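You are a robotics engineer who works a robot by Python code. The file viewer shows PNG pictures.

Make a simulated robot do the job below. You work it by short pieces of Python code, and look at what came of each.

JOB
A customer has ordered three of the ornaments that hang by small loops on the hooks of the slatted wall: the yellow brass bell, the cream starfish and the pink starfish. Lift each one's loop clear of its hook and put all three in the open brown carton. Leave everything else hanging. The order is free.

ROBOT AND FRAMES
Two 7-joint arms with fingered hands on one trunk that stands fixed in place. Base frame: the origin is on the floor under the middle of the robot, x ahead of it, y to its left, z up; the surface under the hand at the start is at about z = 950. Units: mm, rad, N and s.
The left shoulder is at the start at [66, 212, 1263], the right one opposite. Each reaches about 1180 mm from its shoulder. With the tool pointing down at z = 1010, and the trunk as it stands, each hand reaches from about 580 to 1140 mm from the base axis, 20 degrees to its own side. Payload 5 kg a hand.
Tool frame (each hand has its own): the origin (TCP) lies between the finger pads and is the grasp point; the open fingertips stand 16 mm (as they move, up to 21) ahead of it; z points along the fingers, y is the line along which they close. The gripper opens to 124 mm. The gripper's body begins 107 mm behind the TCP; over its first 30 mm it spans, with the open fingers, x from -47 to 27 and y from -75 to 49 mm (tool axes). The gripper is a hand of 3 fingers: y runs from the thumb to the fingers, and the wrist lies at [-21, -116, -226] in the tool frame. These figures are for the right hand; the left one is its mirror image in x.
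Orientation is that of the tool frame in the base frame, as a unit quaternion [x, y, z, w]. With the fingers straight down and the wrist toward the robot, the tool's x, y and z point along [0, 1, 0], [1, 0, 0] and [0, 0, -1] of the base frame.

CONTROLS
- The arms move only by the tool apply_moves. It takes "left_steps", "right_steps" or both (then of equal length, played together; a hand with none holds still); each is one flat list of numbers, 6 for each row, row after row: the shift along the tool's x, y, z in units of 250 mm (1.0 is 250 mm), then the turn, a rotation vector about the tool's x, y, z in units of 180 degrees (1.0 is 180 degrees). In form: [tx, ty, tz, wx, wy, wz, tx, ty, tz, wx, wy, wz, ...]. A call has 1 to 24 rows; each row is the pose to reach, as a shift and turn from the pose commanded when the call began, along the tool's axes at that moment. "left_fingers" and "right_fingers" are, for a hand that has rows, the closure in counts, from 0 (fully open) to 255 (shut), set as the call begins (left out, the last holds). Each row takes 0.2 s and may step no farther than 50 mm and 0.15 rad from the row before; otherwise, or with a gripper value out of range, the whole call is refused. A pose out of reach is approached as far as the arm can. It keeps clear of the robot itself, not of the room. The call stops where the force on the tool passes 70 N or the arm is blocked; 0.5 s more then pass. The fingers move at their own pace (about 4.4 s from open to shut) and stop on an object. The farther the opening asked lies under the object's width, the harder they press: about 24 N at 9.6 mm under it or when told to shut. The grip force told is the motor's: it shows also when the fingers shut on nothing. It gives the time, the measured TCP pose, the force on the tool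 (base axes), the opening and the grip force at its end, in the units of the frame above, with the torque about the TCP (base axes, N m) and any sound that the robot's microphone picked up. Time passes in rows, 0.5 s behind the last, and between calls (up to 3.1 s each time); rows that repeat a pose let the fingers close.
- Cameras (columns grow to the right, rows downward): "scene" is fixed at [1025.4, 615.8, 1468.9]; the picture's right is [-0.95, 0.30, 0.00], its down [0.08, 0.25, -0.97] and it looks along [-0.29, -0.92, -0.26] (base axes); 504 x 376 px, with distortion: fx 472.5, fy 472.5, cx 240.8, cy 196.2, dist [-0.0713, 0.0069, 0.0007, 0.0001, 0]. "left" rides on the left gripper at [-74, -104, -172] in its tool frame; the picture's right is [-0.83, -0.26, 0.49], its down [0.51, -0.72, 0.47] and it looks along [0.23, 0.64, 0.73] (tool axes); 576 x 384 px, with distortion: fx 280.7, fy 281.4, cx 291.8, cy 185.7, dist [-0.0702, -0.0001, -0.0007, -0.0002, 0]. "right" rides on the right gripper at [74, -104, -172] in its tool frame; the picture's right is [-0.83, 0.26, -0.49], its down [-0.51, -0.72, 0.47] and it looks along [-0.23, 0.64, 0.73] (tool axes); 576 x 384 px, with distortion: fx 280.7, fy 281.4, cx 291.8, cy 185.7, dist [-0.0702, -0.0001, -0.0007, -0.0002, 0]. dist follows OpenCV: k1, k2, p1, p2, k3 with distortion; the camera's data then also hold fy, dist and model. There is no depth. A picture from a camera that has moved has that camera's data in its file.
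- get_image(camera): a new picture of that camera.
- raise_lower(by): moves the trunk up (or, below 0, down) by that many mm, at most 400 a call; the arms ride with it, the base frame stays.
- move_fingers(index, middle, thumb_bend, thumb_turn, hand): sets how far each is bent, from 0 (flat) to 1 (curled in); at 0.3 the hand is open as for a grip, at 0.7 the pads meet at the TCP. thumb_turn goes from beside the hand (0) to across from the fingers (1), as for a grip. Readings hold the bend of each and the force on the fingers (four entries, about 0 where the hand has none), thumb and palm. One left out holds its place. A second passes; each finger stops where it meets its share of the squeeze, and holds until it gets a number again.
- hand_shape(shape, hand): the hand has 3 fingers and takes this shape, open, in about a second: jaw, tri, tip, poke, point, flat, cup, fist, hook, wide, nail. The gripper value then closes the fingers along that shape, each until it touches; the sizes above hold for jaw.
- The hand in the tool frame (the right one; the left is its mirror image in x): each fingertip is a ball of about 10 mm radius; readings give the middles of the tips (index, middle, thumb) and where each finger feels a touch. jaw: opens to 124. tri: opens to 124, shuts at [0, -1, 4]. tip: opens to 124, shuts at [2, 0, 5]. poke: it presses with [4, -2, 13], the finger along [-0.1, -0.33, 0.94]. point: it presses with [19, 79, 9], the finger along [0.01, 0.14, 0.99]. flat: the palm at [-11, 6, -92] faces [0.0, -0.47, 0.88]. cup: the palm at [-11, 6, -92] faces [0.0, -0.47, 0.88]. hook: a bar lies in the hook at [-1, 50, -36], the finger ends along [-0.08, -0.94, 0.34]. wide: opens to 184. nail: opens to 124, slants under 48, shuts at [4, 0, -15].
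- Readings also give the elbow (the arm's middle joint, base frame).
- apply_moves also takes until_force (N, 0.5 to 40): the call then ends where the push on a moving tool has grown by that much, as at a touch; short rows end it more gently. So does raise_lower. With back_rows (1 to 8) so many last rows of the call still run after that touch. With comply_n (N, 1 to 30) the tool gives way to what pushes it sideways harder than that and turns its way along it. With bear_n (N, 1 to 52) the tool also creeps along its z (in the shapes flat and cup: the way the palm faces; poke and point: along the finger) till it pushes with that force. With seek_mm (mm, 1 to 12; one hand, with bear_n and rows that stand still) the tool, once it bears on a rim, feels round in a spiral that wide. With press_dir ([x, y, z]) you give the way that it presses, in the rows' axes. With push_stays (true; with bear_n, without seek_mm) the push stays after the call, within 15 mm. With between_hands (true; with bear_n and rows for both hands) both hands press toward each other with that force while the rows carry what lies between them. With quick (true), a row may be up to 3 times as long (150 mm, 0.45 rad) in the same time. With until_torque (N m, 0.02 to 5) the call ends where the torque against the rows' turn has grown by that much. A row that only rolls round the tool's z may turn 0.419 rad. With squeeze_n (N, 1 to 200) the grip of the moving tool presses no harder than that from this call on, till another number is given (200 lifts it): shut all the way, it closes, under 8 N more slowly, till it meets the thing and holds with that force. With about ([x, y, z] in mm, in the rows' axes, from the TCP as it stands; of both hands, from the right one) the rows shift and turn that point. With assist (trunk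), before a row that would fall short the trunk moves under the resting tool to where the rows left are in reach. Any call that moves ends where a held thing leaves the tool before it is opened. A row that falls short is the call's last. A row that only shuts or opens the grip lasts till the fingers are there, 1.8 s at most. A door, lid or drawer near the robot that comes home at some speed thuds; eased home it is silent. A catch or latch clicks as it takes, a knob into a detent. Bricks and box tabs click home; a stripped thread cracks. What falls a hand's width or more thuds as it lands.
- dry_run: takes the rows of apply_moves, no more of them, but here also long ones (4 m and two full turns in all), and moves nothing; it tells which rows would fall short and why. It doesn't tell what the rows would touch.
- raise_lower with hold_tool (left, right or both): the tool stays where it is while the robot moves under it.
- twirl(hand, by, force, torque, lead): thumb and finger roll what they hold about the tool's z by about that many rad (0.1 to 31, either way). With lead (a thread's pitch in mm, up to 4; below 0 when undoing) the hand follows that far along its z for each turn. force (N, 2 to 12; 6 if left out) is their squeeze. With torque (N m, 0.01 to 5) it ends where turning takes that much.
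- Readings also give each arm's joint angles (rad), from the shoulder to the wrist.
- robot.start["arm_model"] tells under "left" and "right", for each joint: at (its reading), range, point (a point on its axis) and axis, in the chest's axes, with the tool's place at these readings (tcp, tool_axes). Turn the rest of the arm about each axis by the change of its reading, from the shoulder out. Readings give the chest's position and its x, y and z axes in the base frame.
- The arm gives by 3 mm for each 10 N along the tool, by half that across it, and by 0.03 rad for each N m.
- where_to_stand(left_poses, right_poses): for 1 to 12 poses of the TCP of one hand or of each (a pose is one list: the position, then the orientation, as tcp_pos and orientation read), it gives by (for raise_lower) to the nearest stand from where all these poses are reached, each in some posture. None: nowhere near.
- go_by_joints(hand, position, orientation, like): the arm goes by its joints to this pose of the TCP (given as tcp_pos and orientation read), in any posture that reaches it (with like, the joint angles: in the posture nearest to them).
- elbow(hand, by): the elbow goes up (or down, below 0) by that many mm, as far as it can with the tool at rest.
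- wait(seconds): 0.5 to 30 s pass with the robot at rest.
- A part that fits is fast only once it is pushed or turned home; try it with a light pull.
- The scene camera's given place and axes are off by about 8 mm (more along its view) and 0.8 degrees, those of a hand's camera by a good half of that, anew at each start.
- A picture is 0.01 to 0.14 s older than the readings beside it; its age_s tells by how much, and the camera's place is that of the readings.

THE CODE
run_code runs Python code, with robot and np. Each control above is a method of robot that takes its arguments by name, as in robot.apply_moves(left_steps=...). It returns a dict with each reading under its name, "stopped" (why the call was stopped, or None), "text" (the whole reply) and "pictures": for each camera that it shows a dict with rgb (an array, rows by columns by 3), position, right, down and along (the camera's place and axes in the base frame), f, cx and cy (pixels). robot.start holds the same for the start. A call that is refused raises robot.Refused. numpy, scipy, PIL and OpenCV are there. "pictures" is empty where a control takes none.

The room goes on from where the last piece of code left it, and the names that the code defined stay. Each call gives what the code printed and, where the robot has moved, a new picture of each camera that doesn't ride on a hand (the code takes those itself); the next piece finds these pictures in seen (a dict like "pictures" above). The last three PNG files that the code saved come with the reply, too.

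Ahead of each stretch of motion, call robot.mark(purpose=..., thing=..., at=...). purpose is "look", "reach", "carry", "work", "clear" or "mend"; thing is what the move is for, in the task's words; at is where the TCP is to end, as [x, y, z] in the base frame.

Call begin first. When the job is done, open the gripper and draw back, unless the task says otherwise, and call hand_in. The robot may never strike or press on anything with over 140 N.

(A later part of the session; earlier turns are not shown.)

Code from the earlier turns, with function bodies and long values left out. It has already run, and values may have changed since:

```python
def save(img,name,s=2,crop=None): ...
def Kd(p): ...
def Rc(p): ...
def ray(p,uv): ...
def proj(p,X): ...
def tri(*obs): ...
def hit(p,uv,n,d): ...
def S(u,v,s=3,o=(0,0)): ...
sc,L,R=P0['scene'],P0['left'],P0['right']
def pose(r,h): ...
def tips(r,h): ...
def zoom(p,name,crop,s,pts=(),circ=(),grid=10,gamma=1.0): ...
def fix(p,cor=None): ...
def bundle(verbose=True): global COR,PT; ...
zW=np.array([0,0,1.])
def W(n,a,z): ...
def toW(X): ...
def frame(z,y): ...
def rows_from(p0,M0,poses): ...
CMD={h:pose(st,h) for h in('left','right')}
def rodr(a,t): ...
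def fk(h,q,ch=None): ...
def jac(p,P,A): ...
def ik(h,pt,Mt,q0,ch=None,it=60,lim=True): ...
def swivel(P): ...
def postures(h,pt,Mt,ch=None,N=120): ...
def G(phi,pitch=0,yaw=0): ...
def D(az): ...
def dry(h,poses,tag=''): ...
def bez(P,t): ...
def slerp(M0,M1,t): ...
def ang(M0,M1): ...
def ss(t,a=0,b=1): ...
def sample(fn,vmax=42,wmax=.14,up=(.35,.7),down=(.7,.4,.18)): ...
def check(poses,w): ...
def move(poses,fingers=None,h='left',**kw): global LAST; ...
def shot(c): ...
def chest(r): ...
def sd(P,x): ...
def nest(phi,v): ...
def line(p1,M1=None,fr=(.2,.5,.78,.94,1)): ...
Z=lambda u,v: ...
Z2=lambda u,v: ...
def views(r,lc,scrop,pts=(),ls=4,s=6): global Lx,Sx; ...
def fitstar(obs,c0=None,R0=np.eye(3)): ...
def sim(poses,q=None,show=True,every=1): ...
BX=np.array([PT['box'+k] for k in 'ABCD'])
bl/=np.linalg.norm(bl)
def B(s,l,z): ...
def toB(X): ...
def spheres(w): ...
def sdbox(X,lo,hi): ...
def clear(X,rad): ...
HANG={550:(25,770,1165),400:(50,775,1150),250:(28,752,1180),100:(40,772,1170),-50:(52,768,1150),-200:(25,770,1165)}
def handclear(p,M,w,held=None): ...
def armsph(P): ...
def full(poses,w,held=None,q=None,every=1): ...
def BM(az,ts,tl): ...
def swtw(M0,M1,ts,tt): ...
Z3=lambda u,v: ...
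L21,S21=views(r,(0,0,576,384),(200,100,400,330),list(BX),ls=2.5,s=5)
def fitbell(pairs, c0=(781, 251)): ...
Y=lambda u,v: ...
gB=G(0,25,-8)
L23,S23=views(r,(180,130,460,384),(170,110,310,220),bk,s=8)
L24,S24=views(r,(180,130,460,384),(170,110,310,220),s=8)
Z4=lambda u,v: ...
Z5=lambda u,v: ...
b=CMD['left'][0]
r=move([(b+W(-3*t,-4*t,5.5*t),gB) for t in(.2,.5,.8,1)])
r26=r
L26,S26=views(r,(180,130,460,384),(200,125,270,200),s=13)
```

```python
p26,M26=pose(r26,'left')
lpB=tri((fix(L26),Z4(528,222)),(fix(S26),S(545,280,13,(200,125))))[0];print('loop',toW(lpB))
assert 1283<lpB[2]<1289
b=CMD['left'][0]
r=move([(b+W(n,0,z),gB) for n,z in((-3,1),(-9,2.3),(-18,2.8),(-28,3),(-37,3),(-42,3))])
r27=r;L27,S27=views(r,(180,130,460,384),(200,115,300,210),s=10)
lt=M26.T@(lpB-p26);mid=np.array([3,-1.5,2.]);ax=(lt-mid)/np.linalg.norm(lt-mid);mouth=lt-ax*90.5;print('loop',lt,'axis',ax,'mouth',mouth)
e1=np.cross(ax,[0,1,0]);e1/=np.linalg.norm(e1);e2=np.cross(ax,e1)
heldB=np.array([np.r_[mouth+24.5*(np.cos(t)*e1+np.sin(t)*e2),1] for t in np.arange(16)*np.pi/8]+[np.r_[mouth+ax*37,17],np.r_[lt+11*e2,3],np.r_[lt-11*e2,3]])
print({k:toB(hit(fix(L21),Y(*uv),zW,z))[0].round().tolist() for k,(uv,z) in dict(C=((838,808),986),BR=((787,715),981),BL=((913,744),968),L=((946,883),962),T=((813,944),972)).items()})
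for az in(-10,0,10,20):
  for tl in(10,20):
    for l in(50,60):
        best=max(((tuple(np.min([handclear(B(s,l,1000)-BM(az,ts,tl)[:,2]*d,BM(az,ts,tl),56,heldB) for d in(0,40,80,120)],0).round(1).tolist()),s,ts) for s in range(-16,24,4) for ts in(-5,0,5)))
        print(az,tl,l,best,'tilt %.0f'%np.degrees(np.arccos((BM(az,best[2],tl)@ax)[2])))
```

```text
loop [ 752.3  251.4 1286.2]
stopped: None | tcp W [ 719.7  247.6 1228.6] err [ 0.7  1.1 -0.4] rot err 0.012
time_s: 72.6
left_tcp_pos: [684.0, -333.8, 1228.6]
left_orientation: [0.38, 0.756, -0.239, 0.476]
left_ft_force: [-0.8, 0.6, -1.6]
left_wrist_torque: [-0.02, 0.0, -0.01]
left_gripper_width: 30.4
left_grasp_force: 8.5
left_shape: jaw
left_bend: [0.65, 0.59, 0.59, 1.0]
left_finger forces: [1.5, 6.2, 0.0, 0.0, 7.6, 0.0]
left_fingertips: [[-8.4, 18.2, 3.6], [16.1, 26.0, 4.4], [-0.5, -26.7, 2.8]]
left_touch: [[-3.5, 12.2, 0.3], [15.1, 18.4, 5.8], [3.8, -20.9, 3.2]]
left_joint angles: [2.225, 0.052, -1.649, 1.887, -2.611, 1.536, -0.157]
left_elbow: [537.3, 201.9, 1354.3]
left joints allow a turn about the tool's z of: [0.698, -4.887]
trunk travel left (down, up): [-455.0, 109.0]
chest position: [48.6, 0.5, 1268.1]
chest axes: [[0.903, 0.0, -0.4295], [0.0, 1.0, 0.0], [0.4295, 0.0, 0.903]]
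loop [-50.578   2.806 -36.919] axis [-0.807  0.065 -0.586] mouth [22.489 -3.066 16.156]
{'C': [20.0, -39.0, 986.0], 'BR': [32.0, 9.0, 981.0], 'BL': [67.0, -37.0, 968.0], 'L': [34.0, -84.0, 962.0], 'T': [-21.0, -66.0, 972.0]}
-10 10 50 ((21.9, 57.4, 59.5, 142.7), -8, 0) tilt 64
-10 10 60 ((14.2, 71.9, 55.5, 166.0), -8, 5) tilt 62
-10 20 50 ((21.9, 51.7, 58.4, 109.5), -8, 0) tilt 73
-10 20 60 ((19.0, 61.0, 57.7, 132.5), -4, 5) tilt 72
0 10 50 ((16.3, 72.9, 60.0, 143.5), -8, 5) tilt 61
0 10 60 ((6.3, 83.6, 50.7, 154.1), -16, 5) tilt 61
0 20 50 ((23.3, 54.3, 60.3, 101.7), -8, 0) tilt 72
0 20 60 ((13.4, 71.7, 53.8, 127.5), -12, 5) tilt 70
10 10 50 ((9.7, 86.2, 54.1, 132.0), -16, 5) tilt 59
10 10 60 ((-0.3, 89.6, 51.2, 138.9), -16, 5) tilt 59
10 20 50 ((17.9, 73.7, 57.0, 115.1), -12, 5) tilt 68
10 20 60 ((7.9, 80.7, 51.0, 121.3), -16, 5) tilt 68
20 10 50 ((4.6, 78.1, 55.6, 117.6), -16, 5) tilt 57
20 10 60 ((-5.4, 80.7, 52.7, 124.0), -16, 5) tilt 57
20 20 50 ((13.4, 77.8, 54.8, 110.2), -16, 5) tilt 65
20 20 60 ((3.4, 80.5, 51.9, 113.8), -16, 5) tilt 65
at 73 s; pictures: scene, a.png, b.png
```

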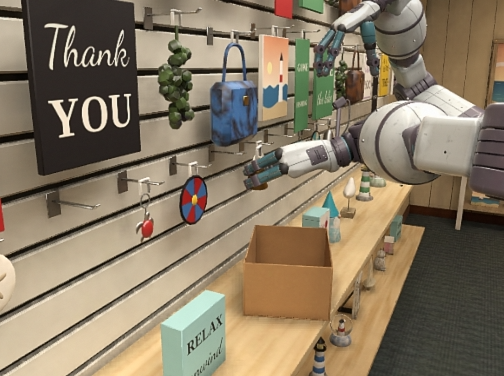

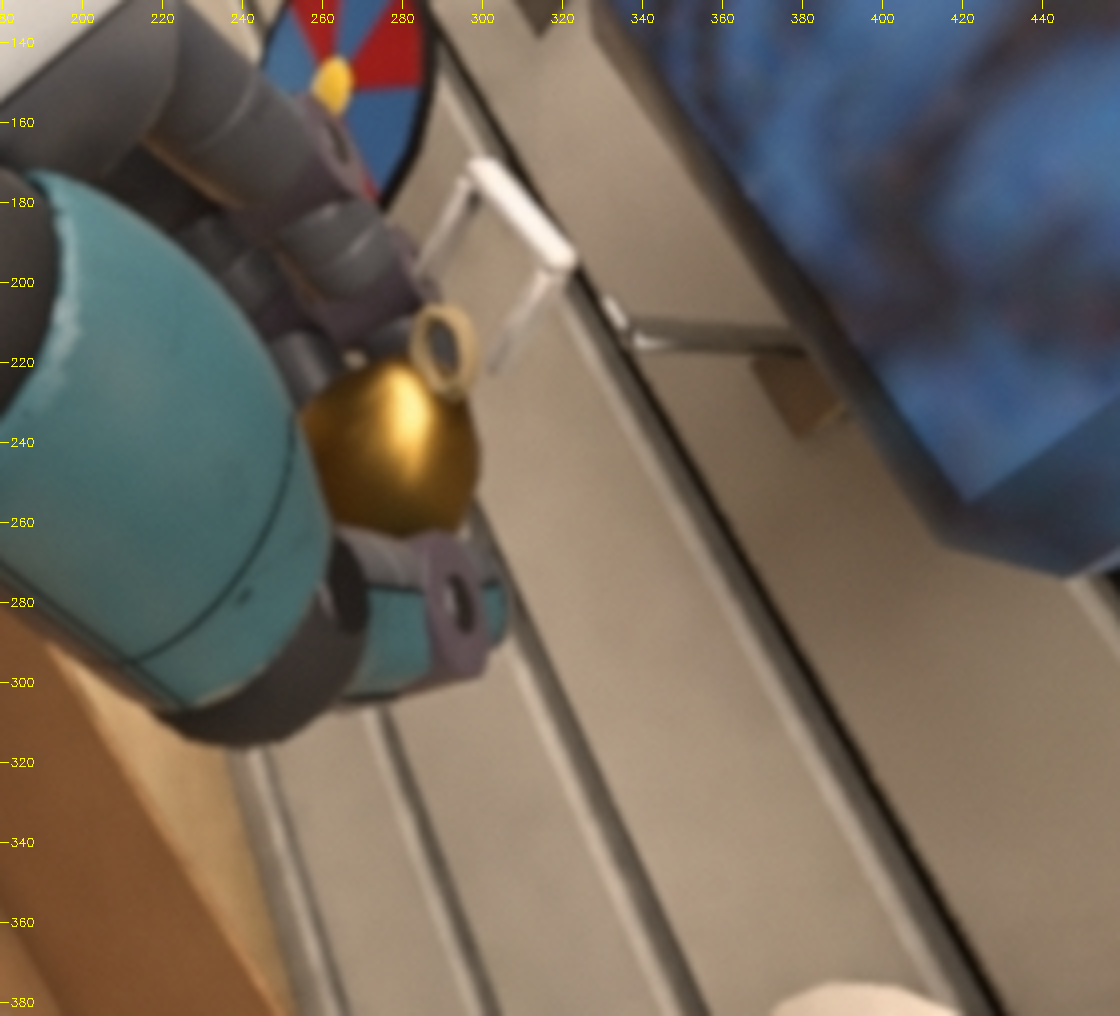

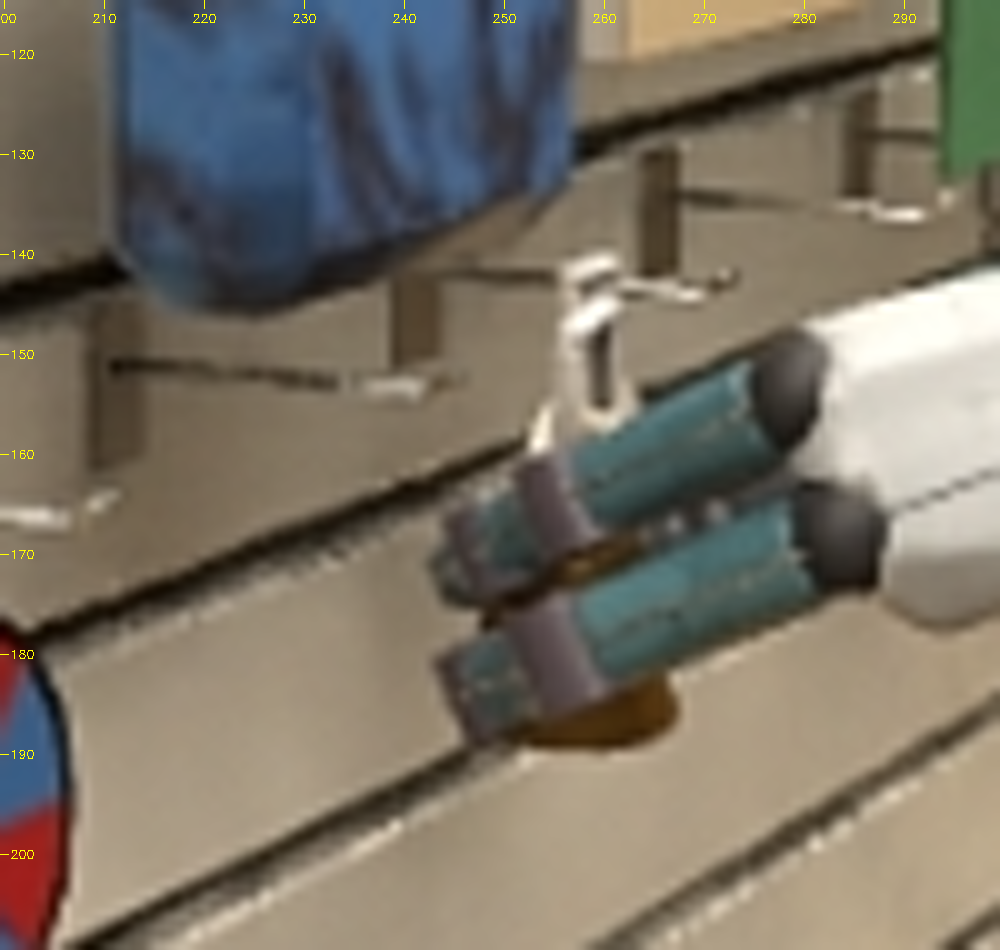

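```python
HANG.pop(250,None)
Mb=BM(0,1,21);pb=B(-8,54,1002);pe=pb+[0,0,20]-bl*3
p0,M0=CMD['left']
path6=sample(lambda t:(bez([p0,W(640,247,1222),B(-6,25,1150),B(-8,42,1080),pe],t),slerp(M0,Mb,np.sin(np.clip((t-.03)/.9,0,1)*np.pi/2)**1.2)),vmax=28,wmax=.11,down=(.7,.45,.2))
q=full(path6,34,heldB);full([(pb,Mb)],56,heldB,q);dry('left',path6+[(pb,Mb)])
```

```text
1 [ 710.  246. 1228.] hand [128.  24. 242. 139.] arm [208. 239. 318. 255.] [ 2.22  0.06 -1.65  1.92 -2.62  1.56 -0.14] ez 1356 
2 [ 697.  246. 1225.] hand [127.  34. 243. 139.] arm [219. 248. 328. 259.] [ 2.25  0.07 -1.65  1.94 -2.57  1.56 -0.19] ez 1366 
3 [ 685.  246. 1220.] hand [123.  46. 243. 136.] arm [232. 254. 341. 260.] [ 2.27  0.08 -1.66  1.96 -2.5   1.56 -0.28] ez 1380 
4 [ 676.  246. 1214.] hand [118.  51. 242. 132.] arm [242. 257. 351. 259.] [ 2.3   0.09 -1.66  1.96 -2.43  1.56 -0.37] ez 1392 
5 [ 668.  246. 1207.] hand [113.  53. 239. 127.] arm [250. 257. 359. 256.] [ 2.33  0.09 -1.67  1.96 -2.37  1.55 -0.46] ez 1404 
6 [ 661.  246. 1200.] hand [108.  55. 235. 123.] arm [256. 255. 362. 252.] [ 2.35  0.08 -1.68  1.95 -2.31  1.55 -0.55] ez 1414 
7 [ 656.  247. 1192.] hand [103.  58. 231. 120.] arm [260. 252. 361. 246.] [ 2.37  0.07 -1.69  1.94 -2.25  1.55 -0.64] ez 1422 
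8 [ 650.  247. 1183.] hand [ 98.  62. 221. 118.] arm [262. 246. 359. 240.] [ 2.39  0.06 -1.7   1.92 -2.2   1.56 -0.73] ez 1430 
9 [ 646.  248. 1173.] hand [ 94.  69. 210. 118.] arm [262. 240. 354. 232.] [ 2.4   0.04 -1.71  1.9  -2.15  1.56 -0.82] ez 1436 
10 [ 642.  248. 1163.] hand [ 91.  78. 198. 120.] arm [260. 232. 347. 223.] [ 2.42  0.02 -1.73  1.88 -2.11  1.57 -0.9 ] ez 1441 
11 [ 638.  249. 1151.] hand [ 80.  86. 185. 127.] arm [256. 223. 338. 215.] [ 2.42 -0.01 -1.75  1.85 -2.07  1.58 -0.99] ez 1444 
12 [ 635.  250. 1138.] hand [ 70.  92. 172. 137.] arm [248. 214. 326. 206.] [ 2.43 -0.03 -1.77  1.82 -2.03  1.59 -1.08] ez 1446 
13 [ 632.  252. 1124.] hand [ 60.  93. 157. 144.] arm [237. 204. 312. 199.] [ 2.43 -0.06 -1.8   1.8  -2.    1.6  -1.16] ez 1445 
14 [ 630.  254. 1107.] hand [ 50.  93. 141. 144.] arm [223. 193. 294. 193.] [ 2.43 -0.09 -1.83  1.77 -1.98  1.61 -1.24] ez 1442 
15 [ 627.  257. 1084.] hand [ 39.  97. 121. 151.] arm [202. 183. 272. 193.] [ 2.42 -0.13 -1.86  1.74 -1.97  1.62 -1.32] ez 1435 
16 [ 625.  261. 1058.] hand [ 33. 110.  99. 168.] arm [177. 176. 249. 201.] [ 2.4  -0.15 -1.9   1.72 -1.97  1.62 -1.36] ez 1424 
17 [ 623.  264. 1039.] hand [ 30. 122.  84. 184.] arm [160. 176. 237. 212.] [ 2.38 -0.16 -1.93  1.71 -1.98  1.62 -1.36] ez 1415 
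18 [ 622.  266. 1027.] hand [ 27. 130.  76. 194.] arm [149. 178. 231. 220.] [ 2.37 -0.16 -1.94  1.72 -2.    1.61 -1.35] ez 1409 
19 [ 622.  266. 1022.] hand [ 26. 132.  72. 199.] arm [144. 179. 228. 224.] [ 2.36 -0.17 -1.95  1.72 -2.    1.61 -1.34] ez 1406 
1 [ 621.  269. 1002.] hand [ 20. 137.  60. 218.] arm [126. 184. 218. 238.] [ 2.34 -0.17 -1.97  1.71 -2.02  1.59 -1.32] ez 1395 
 every row is in reach
at 73 s; pictures: scene
```

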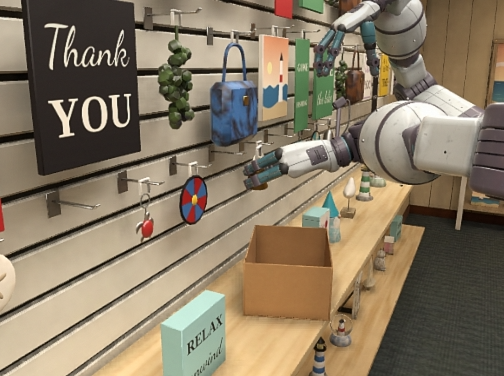

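```python
r=move(path6)
r28=r;L28,S28=views(r,(0,0,576,384),(200,100,400,330),list(BX),ls=2.5,s=5)
p,M=pose(r,'left');print(toB(p+heldB[:,:3]@M.T).round()[::2])
```

```text
stopped: None | tcp W [ 622.   266.4 1024.8] err [-0.2  0.1  2.8] rot err 0.012
time_s: 77.0
left_tcp_pos: [628.2, -251.4, 1024.8]
left_orientation: [0.695, 0.696, 0.173, -0.059]
left_ft_force: [-0.2, -0.6, -0.2]
left_wrist_torque: [0.02, -0.05, 0.0]
left_gripper_width: 29.9
left_grasp_force: 9.2
left_shape: jaw
left_bend: [0.65, 0.59, 0.59, 1.0]
left_finger forces: [1.2, 6.7, 0.1, 0.1, 8.0, 0.0]
left_fingertips: [[-8.8, 18.7, 4.0], [16.1, 26.0, 4.4], [-0.5, -26.7, 2.8]]
left_touch: [[-4.2, 12.0, 1.4], [16.4, 18.7, 4.6], [2.7, -19.2, 2.8]]
left_joint angles: [2.066, -0.087, -1.702, 1.712, -2.281, 1.873, -1.527]
left_elbow: [541.3, 134.1, 1282.4]
left joints allow a turn about the tool's z of: [1.396, -1.047]
trunk travel left (down, up): [-455.0, 109.0]
chest position: [48.2, -0.2, 1270.5]
chest axes: [[0.9048, 0.0, -0.4258], [0.0, 1.0, 0.0001], [0.4258, -0.0001, 0.9048]]
[[ -27.   80. 1040.]
 [ -40.   70. 1030.]
 [ -42.   64. 1013.]
 [ -31.   63.  998.]
 [ -14.   70.  993.]
 [  -1.   79. 1003.]
 [   1.   86. 1020.]
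 [ -10.   86. 1035.]
 [  -6.   43. 1027.]
 [  26.    1. 1045.]]
at 77 s; pictures: scene, a.png, b.png
```

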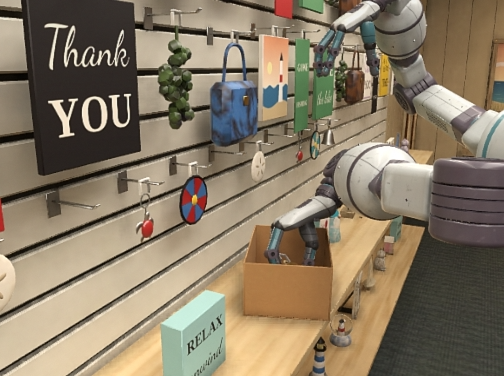

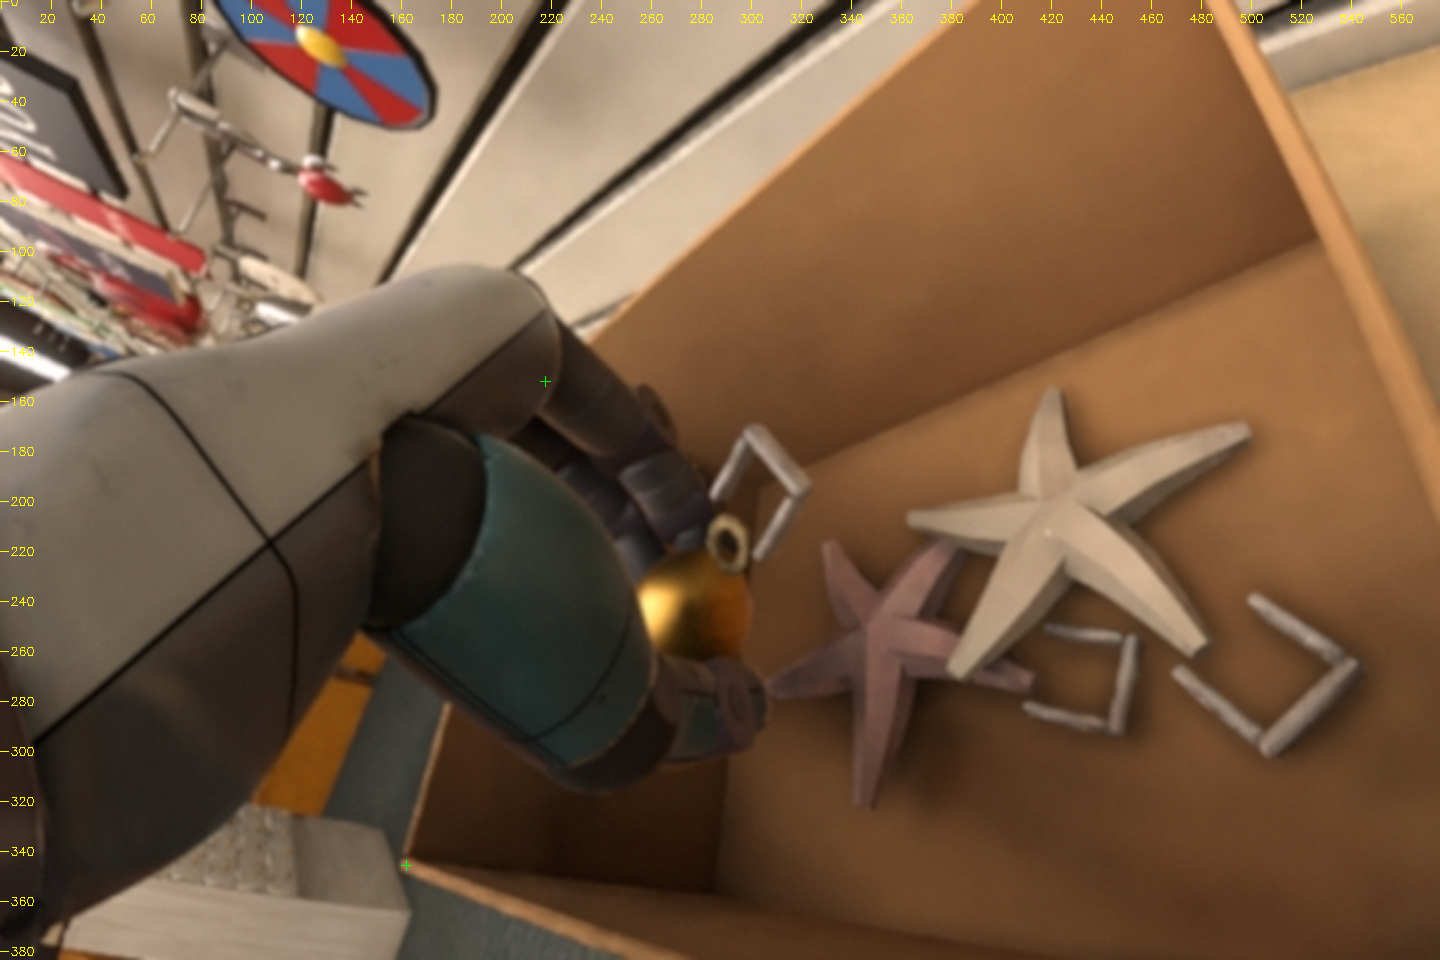

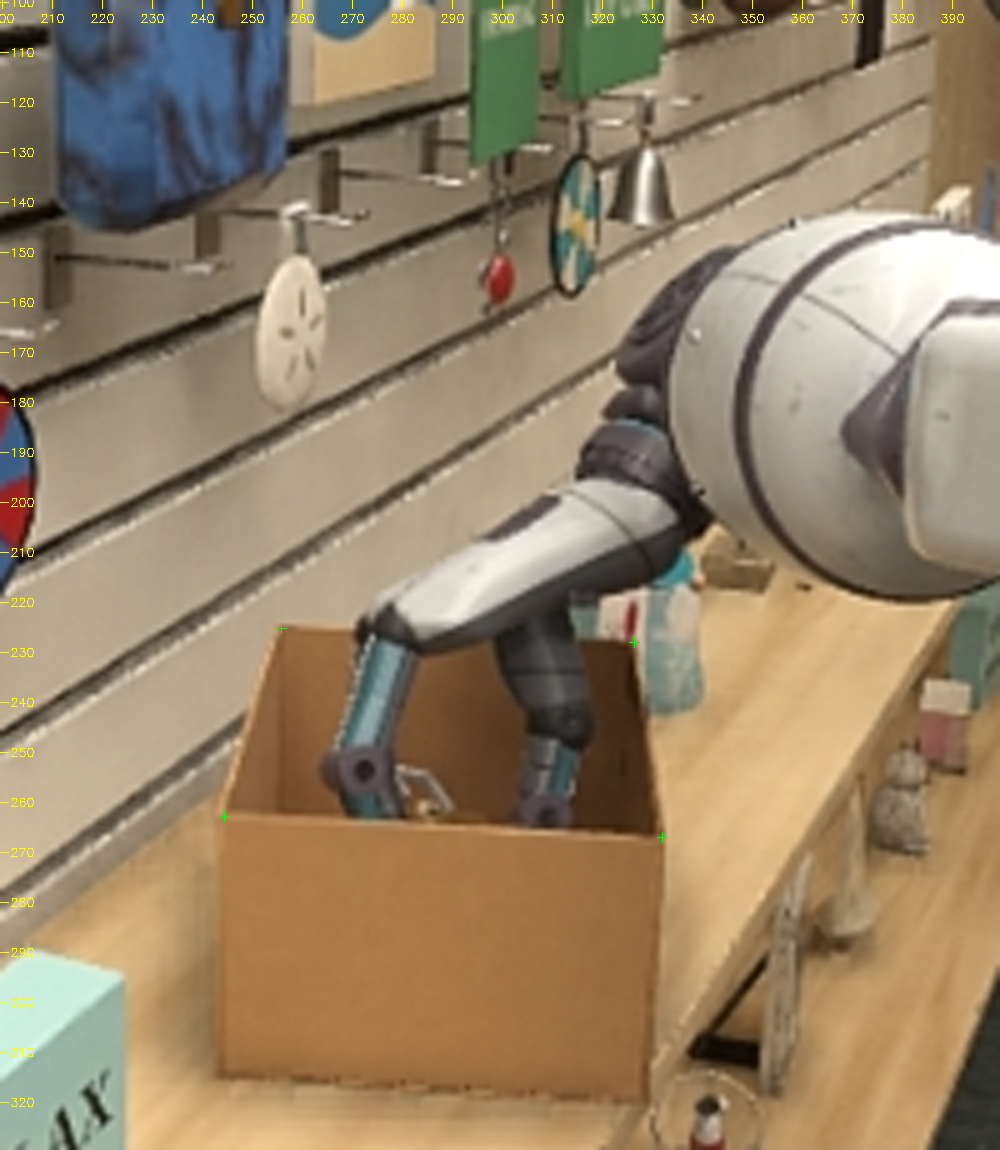

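```python
pb=B(-3,63,986)
print(handclear(pb,Mb,56,heldB))
p0=CMD['left'][0]
ps=[(np.r_[(p0+(pb-p0)*min(1,t*1.8))[:2],p0[2]+(pb[2]-p0[2])*t],Mb) for t in(.12,.25,.38,.5,.6,.68,.76,.84,.92,1)]
r=move(ps,until_force=1.5)
r29=r;L29,S29=views(r,(0,0,576,384),(200,100,400,330),list(BX),ls=2.5,s=5)
p,M=pose(r,'left');print(toB(p+heldB[:,:3]@M.T).round()[::2])
```

```text
[ 10.807 138.713  54.58  234.712]
stopped: None | tcp W [622.  279.7 985.9] err [-0.8  0.3 -0.1] rot err 0.012
time_s: 79.6
left_tcp_pos: [637.6, -242.1, 985.9]
left_orientation: [0.695, 0.696, 0.173, -0.059]
left_ft_force: [0.0, -0.5, -0.9]
left_wrist_torque: [0.01, 0.02, -0.01]
left_gripper_width: 29.9
left_grasp_force: 9.3
left_shape: jaw
left_bend: [0.65, 0.59, 0.59, 1.0]
left_finger forces: [1.2, 6.7, 0.0, 0.0, 8.0, 0.0]
left_fingertips: [[-8.8, 18.7, 4.0], [16.1, 26.0, 4.4], [-0.5, -26.7, 2.8]]
left_touch: [[-4.7, 13.3, 1.2], [15.9, 19.1, 5.3], [3.1, -19.8, 2.3]]
left_joint angles: [1.984, -0.066, -1.703, 1.703, -2.372, 1.871, -1.552]
left_elbow: [542.7, 143.1, 1244.1]
left joints allow a turn about the tool's z of: [1.396, -1.047]
trunk travel left (down, up): [-455.0, 109.0]
chest position: [47.7, 0.4, 1269.5]
chest axes: [[0.9042, 0.0001, -0.427], [-0.0001, 1.0, 0.0001], [0.427, 0.0, 0.9042]]
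Traceback (most recent call last):
  File "code48", line 7, in <module>
    r29=r;L29,S29=views(r,(0,0,576,384),(200,100,400,330),list(BX),ls=2.5,s=5)
                  ~~~~~^^^^^^^^^^^^^^^^^^^^^^^^^^^^^^^^^^^^^^^^^^^^^^^^^^^^^^^
  File "code15", line 7, in views
    zoom(fix(Lx),'a.png',lc,ls,grid=20,pts=pts)
    ~~~~^^^^^^^^^^^^^^^^^^^^^^^^^^^^^^^^^^^^^^^
  File "code3", line 15, in zoom
    for X in pts: cv2.drawMarker(a,T(proj(p,X)[0]),(0,255,0),cv2.MARKER_CROSS,10,1)
                  ~~~~~~~~~~~~~~^^^^^^^^^^^^^^^^^^^^^^^^^^^^^^^^^^^^^^^^^^^^^^^^^^^
cv2.error: OpenCV(4.12.0) :-1: error: (-5:Bad argument) in function 'drawMarker'
> Overload resolution failed:
>  - Can't parse 'position'. Sequence item with index 0 has a wrong type
>  - Can't parse 'position'. Sequence item with index 0 has a wrong type
at 80 s; pictures: scene
```

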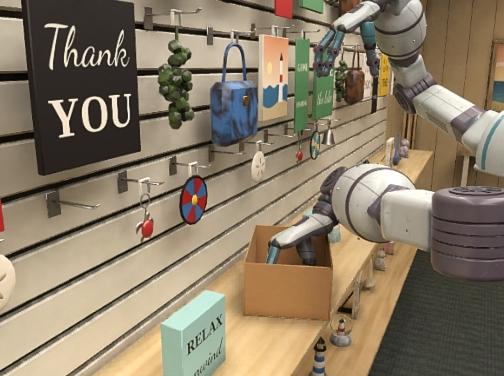

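```python
r29=r;L29,S29=views(r,(150,80,550,384),(200,100,400,330),ls=3.5,s=5)
p,M=pose(r,'left');print(toB(p+heldB[:,:3]@M.T).round()[::2]);print(toB(tips(r,'left')).round())
```

```text
[[ -22.   92. 1001.]
 [ -36.   83.  992.]
 [ -38.   76.  974.]
 [ -27.   76.  959.]
 [ -10.   82.  954.]
 [   4.   91.  964.]
 [   6.   98.  981.]
 [  -5.   99.  996.]
 [  -1.   55.  989.]
 [  30.   14. 1006.]]
[[ 17.  65. 982.]
 [ 13.  89. 991.]
 [-28.  53. 979.]]
at 80 s; pictures: a.png, b.png
```

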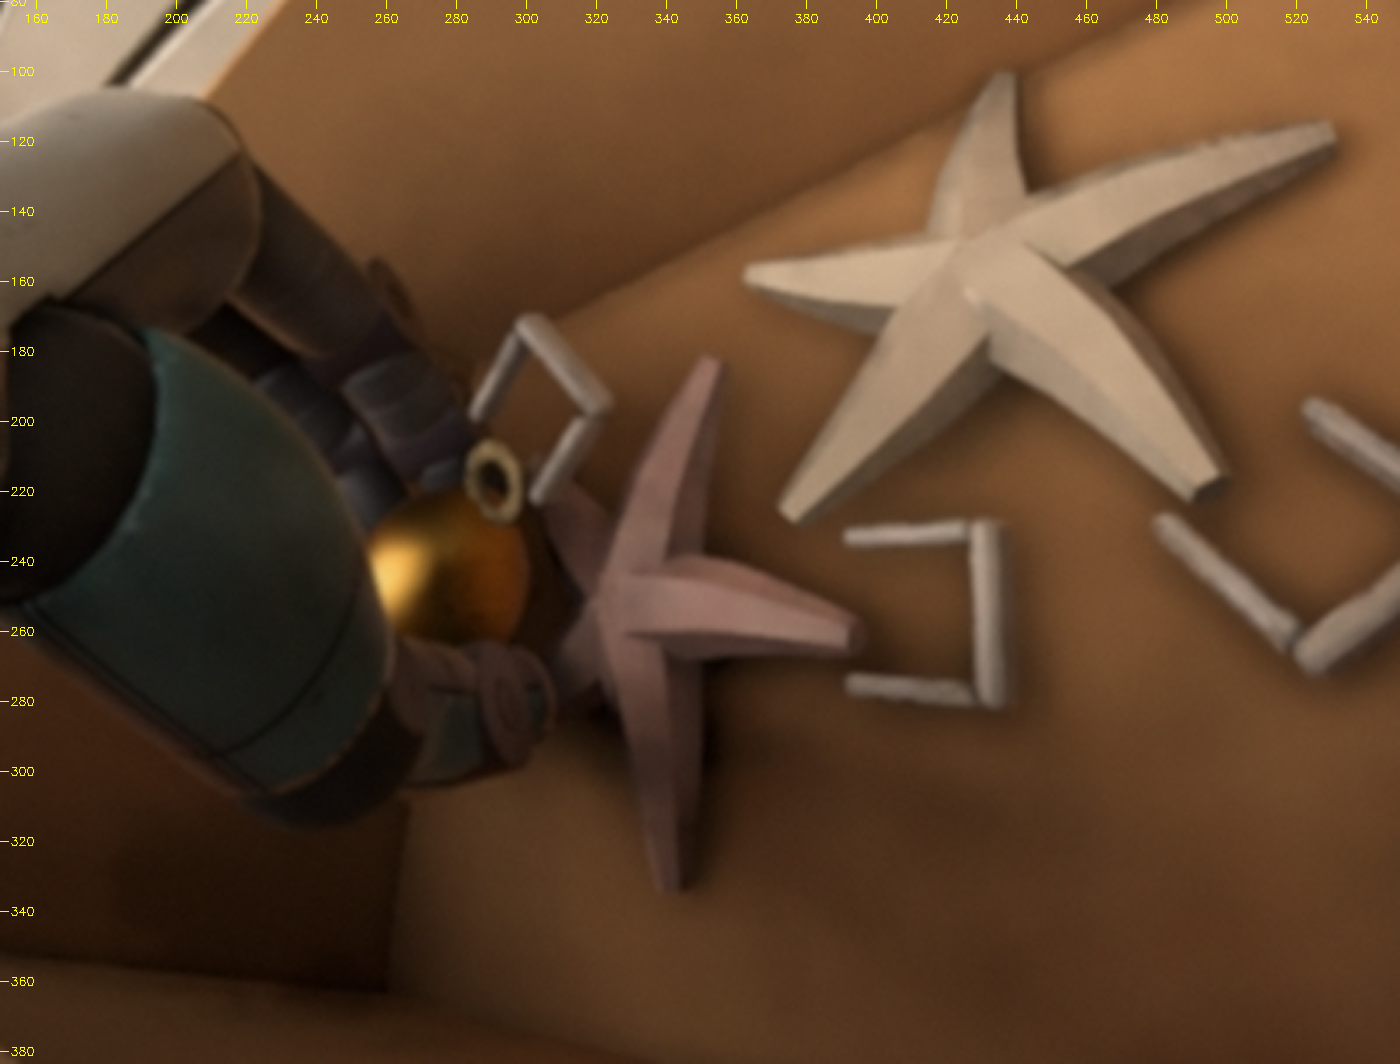

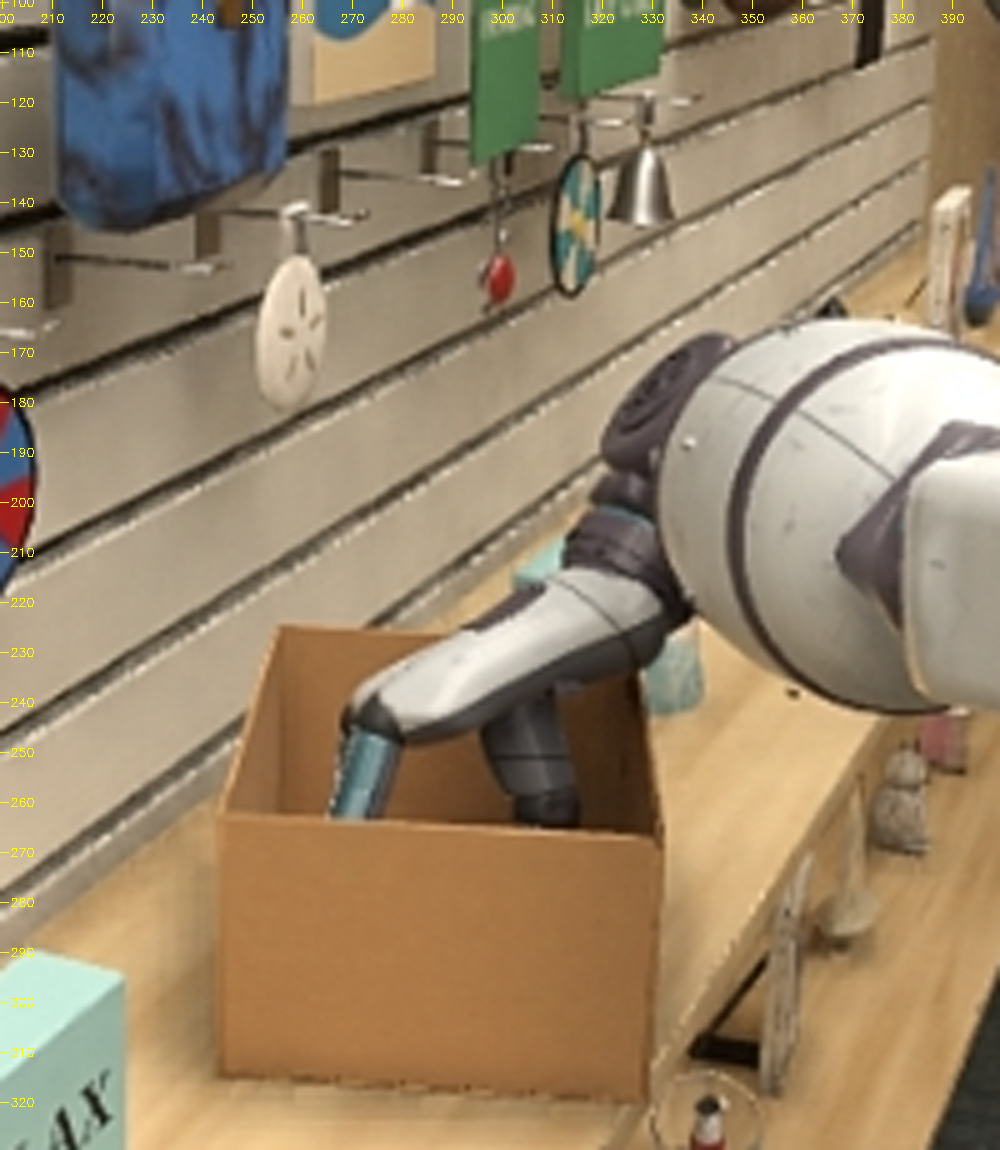

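```python
p0,M0=CMD['left'];pu=B(-8,35,1115);Mu=BM(0,2,12)
up=[(p0+(pu-p0)*t,slerp(M0,Mu,t)) for t in(0,0,0,0,0,0,.04,.13,.28,.5,.76,1)]
full(up[5:],54)
robot.mark(purpose='clear',thing='yellow brass bell',at=pu.round().tolist())
r=move(up,fingers=146)
r30=r;L30,S30=views(r,(0,0,576,384),(200,100,400,330),ls=2.5,s=5)
```

```text
1 [623. 279. 986.] hand [ 11. 139.  55. 235.] arm [ 79. 196. 186. 276.] [ 1.98 -0.07 -1.71  1.71 -2.38  1.87 -1.54] ez 1243 
2 [623. 278. 991.] hand [ 12. 139.  57. 230.] arm [ 83. 195. 190. 273.] [ 1.99 -0.07 -1.7   1.71 -2.38  1.87 -1.54] ez 1245 
3 [ 624.  276. 1003.] hand [ 14. 135.  63. 219.] arm [ 93. 193. 201. 265.] [ 2.   -0.06 -1.68  1.72 -2.37  1.88 -1.55] ez 1250 
4 [ 624.  272. 1022.] hand [ 18. 131.  76. 202.] arm [109. 188. 218. 252.] [ 2.01 -0.06 -1.65  1.72 -2.35  1.88 -1.55] ez 1258 
5 [ 625.  265. 1050.] hand [ 24. 112.  98. 178.] arm [134. 184. 243. 235.] [ 2.03 -0.05 -1.6   1.73 -2.32  1.89 -1.55] ez 1269 
6 [ 626.  258. 1084.] hand [ 34.  94. 128. 153.] arm [162. 183. 271. 217.] [ 2.05 -0.05 -1.54  1.74 -2.28  1.9  -1.56] ez 1282 
7 [ 628.  251. 1115.] hand [ 48.  84. 156. 134.] arm [187. 185. 294. 203.] [ 2.08 -0.05 -1.49  1.74 -2.25  1.91 -1.56] ez 1294 
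stopped: None | tcp W [ 628.3  250.2 1117. ] err [ 0.8 -1.1  2. ] rot err 0.012
time_s: 83.7
left_tcp_pos: [621.2, -267.4, 1117.0]
left_orientation: [0.704, 0.702, 0.104, -0.024]
left_ft_force: [0.2, -0.4, 0.4]
left_wrist_torque: [0.01, -0.01, 0.02]
left_gripper_width: 51.0
left_grasp_force: 0.2
left_shape: jaw
left_bend: [0.53, 0.53, 0.53, 1.0]
left_finger forces: [0.0, 0.0, 0.0, 0.0, 0.0, 0.0]
left_fingertips: [[-9.8, 35.9, 4.5], [15.6, 36.0, 4.9], [0.4, -36.7, 3.3]]
left_joint angles: [2.173, -0.045, -1.578, 1.733, -2.14, 1.819, -1.508]
left_elbow: [536.8, 154.3, 1339.6]
left joints allow a turn about the tool's z of: [1.222, -1.396]
trunk travel left (down, up): [-455.0, 109.0]
chest position: [48.4, 0.0, 1269.9]
chest axes: [[0.9053, 0.0, -0.4248], [0.0, 1.0, -0.0001], [0.4248, 0.0001, 0.9053]]
at 84 s; pictures: scene, a.png, b.png
```

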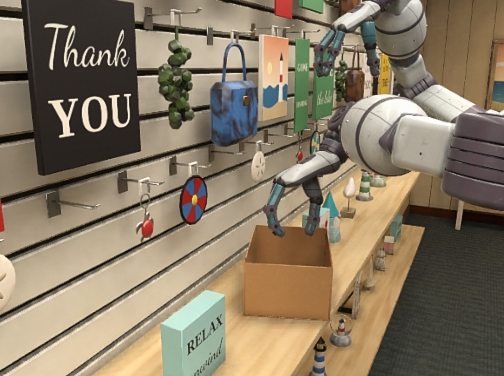

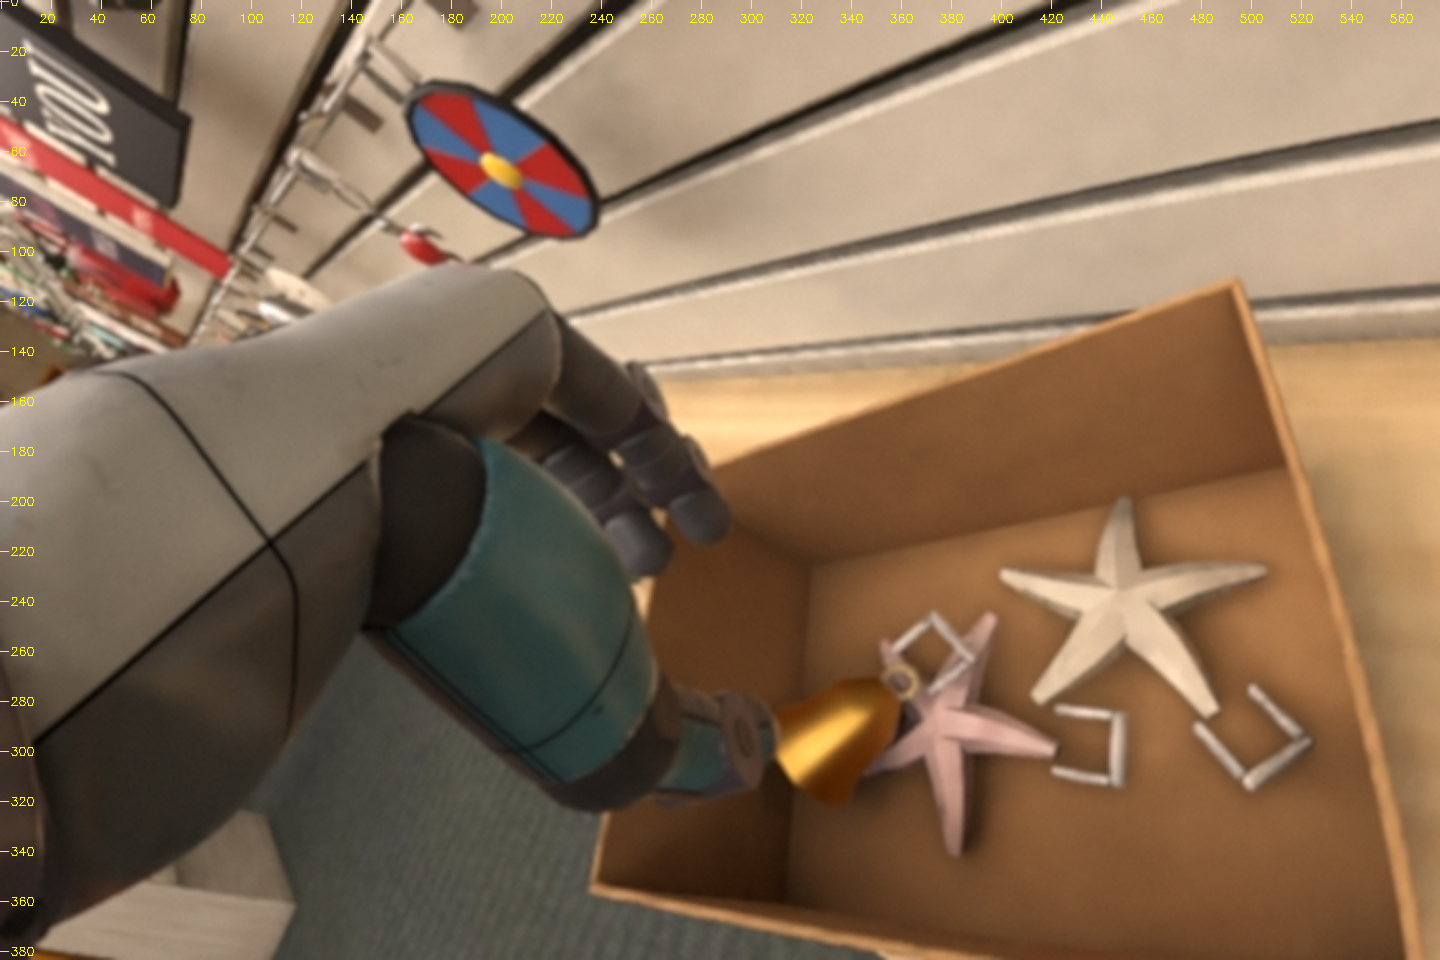

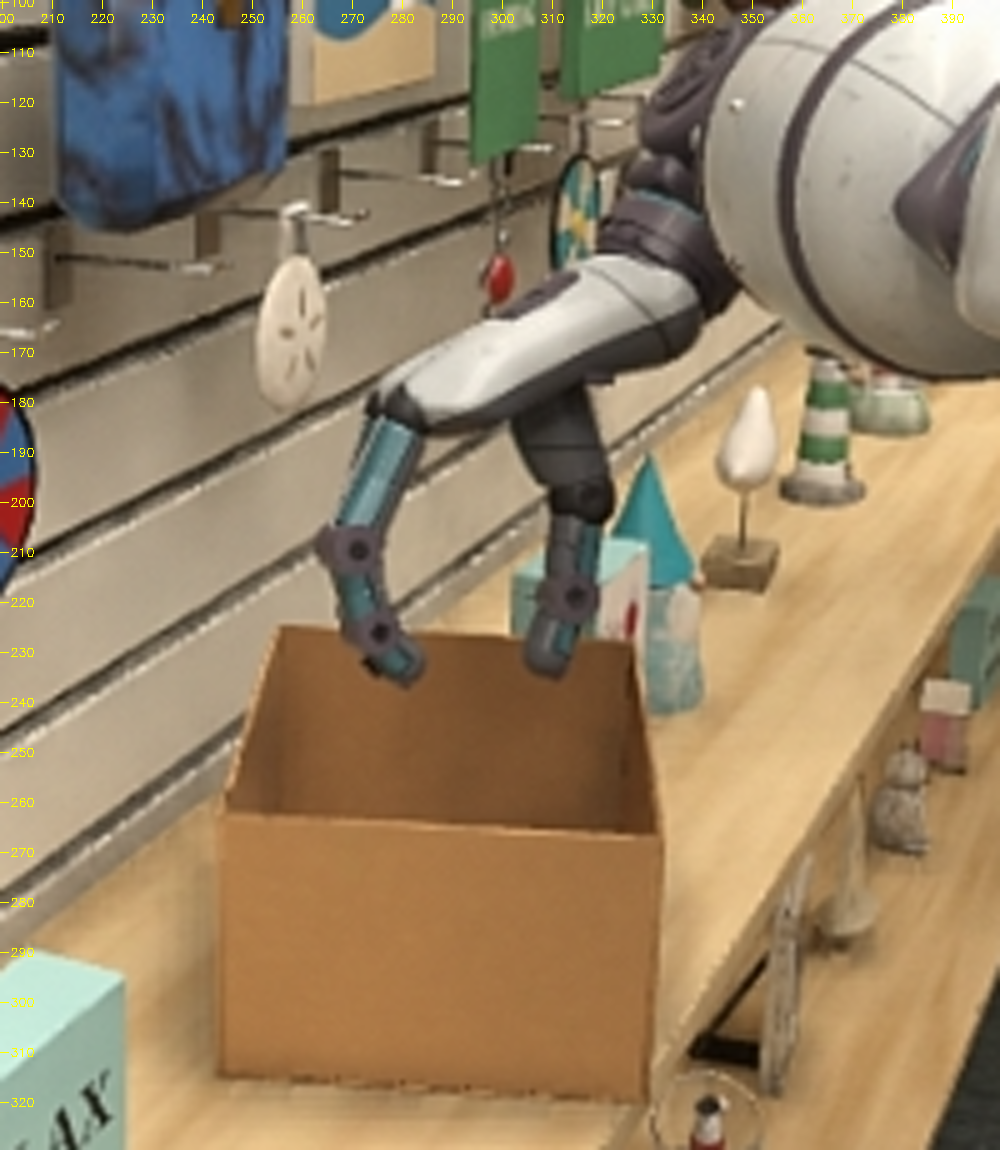

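```python
p0,M0=CMD['left'];pe=W(545,400,1230);Me=BM(0,10,0)
path7=sample(lambda t:(bez([p0,p0+[0,0,70],pe],t),slerp(M0,Me,t)),vmax=24,wmax=.1)
full(path7,124,every=3);d=dry('left',path7);assert 'every row' in d['text']
robot.mark(purpose='clear',thing='open brown carton',at=pe.round().tolist())
r=move(path7,fingers=0)
Rf,Sf=shot('right'),shot('scene')
save(np.hstack([R['rgb'][:,:380],Rf['rgb'][:,:380]]),'a.png',2)
save(np.hstack([sc['rgb'],Sf['rgb']]),'b.png',1.6)
save(shot('left')['rgb'],'c.png',2)
```

```text
1 [ 627.  252. 1123.] hand [ 33.  83. 151. 132.] arm [210. 189. 308. 200.] [ 2.18 -0.03 -1.57  1.75 -2.15  1.82 -1.49] ez 1341 
4 [ 610.  282. 1174.] hand [ 80.  82. 184. 135.] arm [255. 224. 351. 240.] [ 2.2   0.08 -1.49  1.84 -2.13  1.78 -1.5 ] ez 1356 
7 [ 580.  336. 1206.] hand [112.  86. 166. 181.] arm [297. 270. 378. 311.] [ 2.21  0.24 -1.44  1.93 -2.13  1.74 -1.53] ez 1359 
10 [ 551.  389. 1226.] hand [137. 112. 162. 240.] arm [338. 311. 400. 377.] [ 2.2   0.38 -1.39  1.99 -2.12  1.68 -1.58] ez 1355 
12 [ 545.  400. 1230.] hand [145. 118. 164. 253.] arm [347. 320. 405. 391.] [ 2.2   0.41 -1.39  2.   -2.11  1.67 -1.6 ] ez 1353 
 every row is in reach
stopped: None | tcp W [ 547.4  401.3 1231.4] err [2.4 1.3 1.4] rot err 0.010
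time_s: 86.3
left_tcp_pos: [670.8, -103.3, 1231.4]
left_orientation: [0.705, 0.704, 0.029, 0.077]
left_ft_force: [0.2, -0.3, -1.0]
left_wrist_torque: [-0.03, 0.02, 0.0]
left_gripper_width: 117.8
left_grasp_force: 0.1
left_shape: jaw
left_bend: [0.31, 0.3, 0.33, 0.97]
left_finger forces: [0.0, 0.0, 0.1, 0.0, 0.1, 0.0]
left_fingertips: [[-8.5, 68.8, 4.4], [15.9, 71.3, 5.2], [-0.5, -72.3, 2.8]]
left_joint angles: [2.265, 0.414, -1.45, 1.988, -2.063, 1.618, -1.58]
left_elbow: [503.5, 371.9, 1380.9]
left joints allow a turn about the tool's z of: [1.047, -5.061]
trunk travel left (down, up): [-455.0, 109.0]
chest position: [48.1, -0.7, 1269.4]
chest axes: [[0.9045, -0.0001, -0.4265], [0.0, 1.0, -0.0002], [0.4265, 0.0002, 0.9045]]
at 87 s; pictures: scene, a.png, b.png, c.png
```

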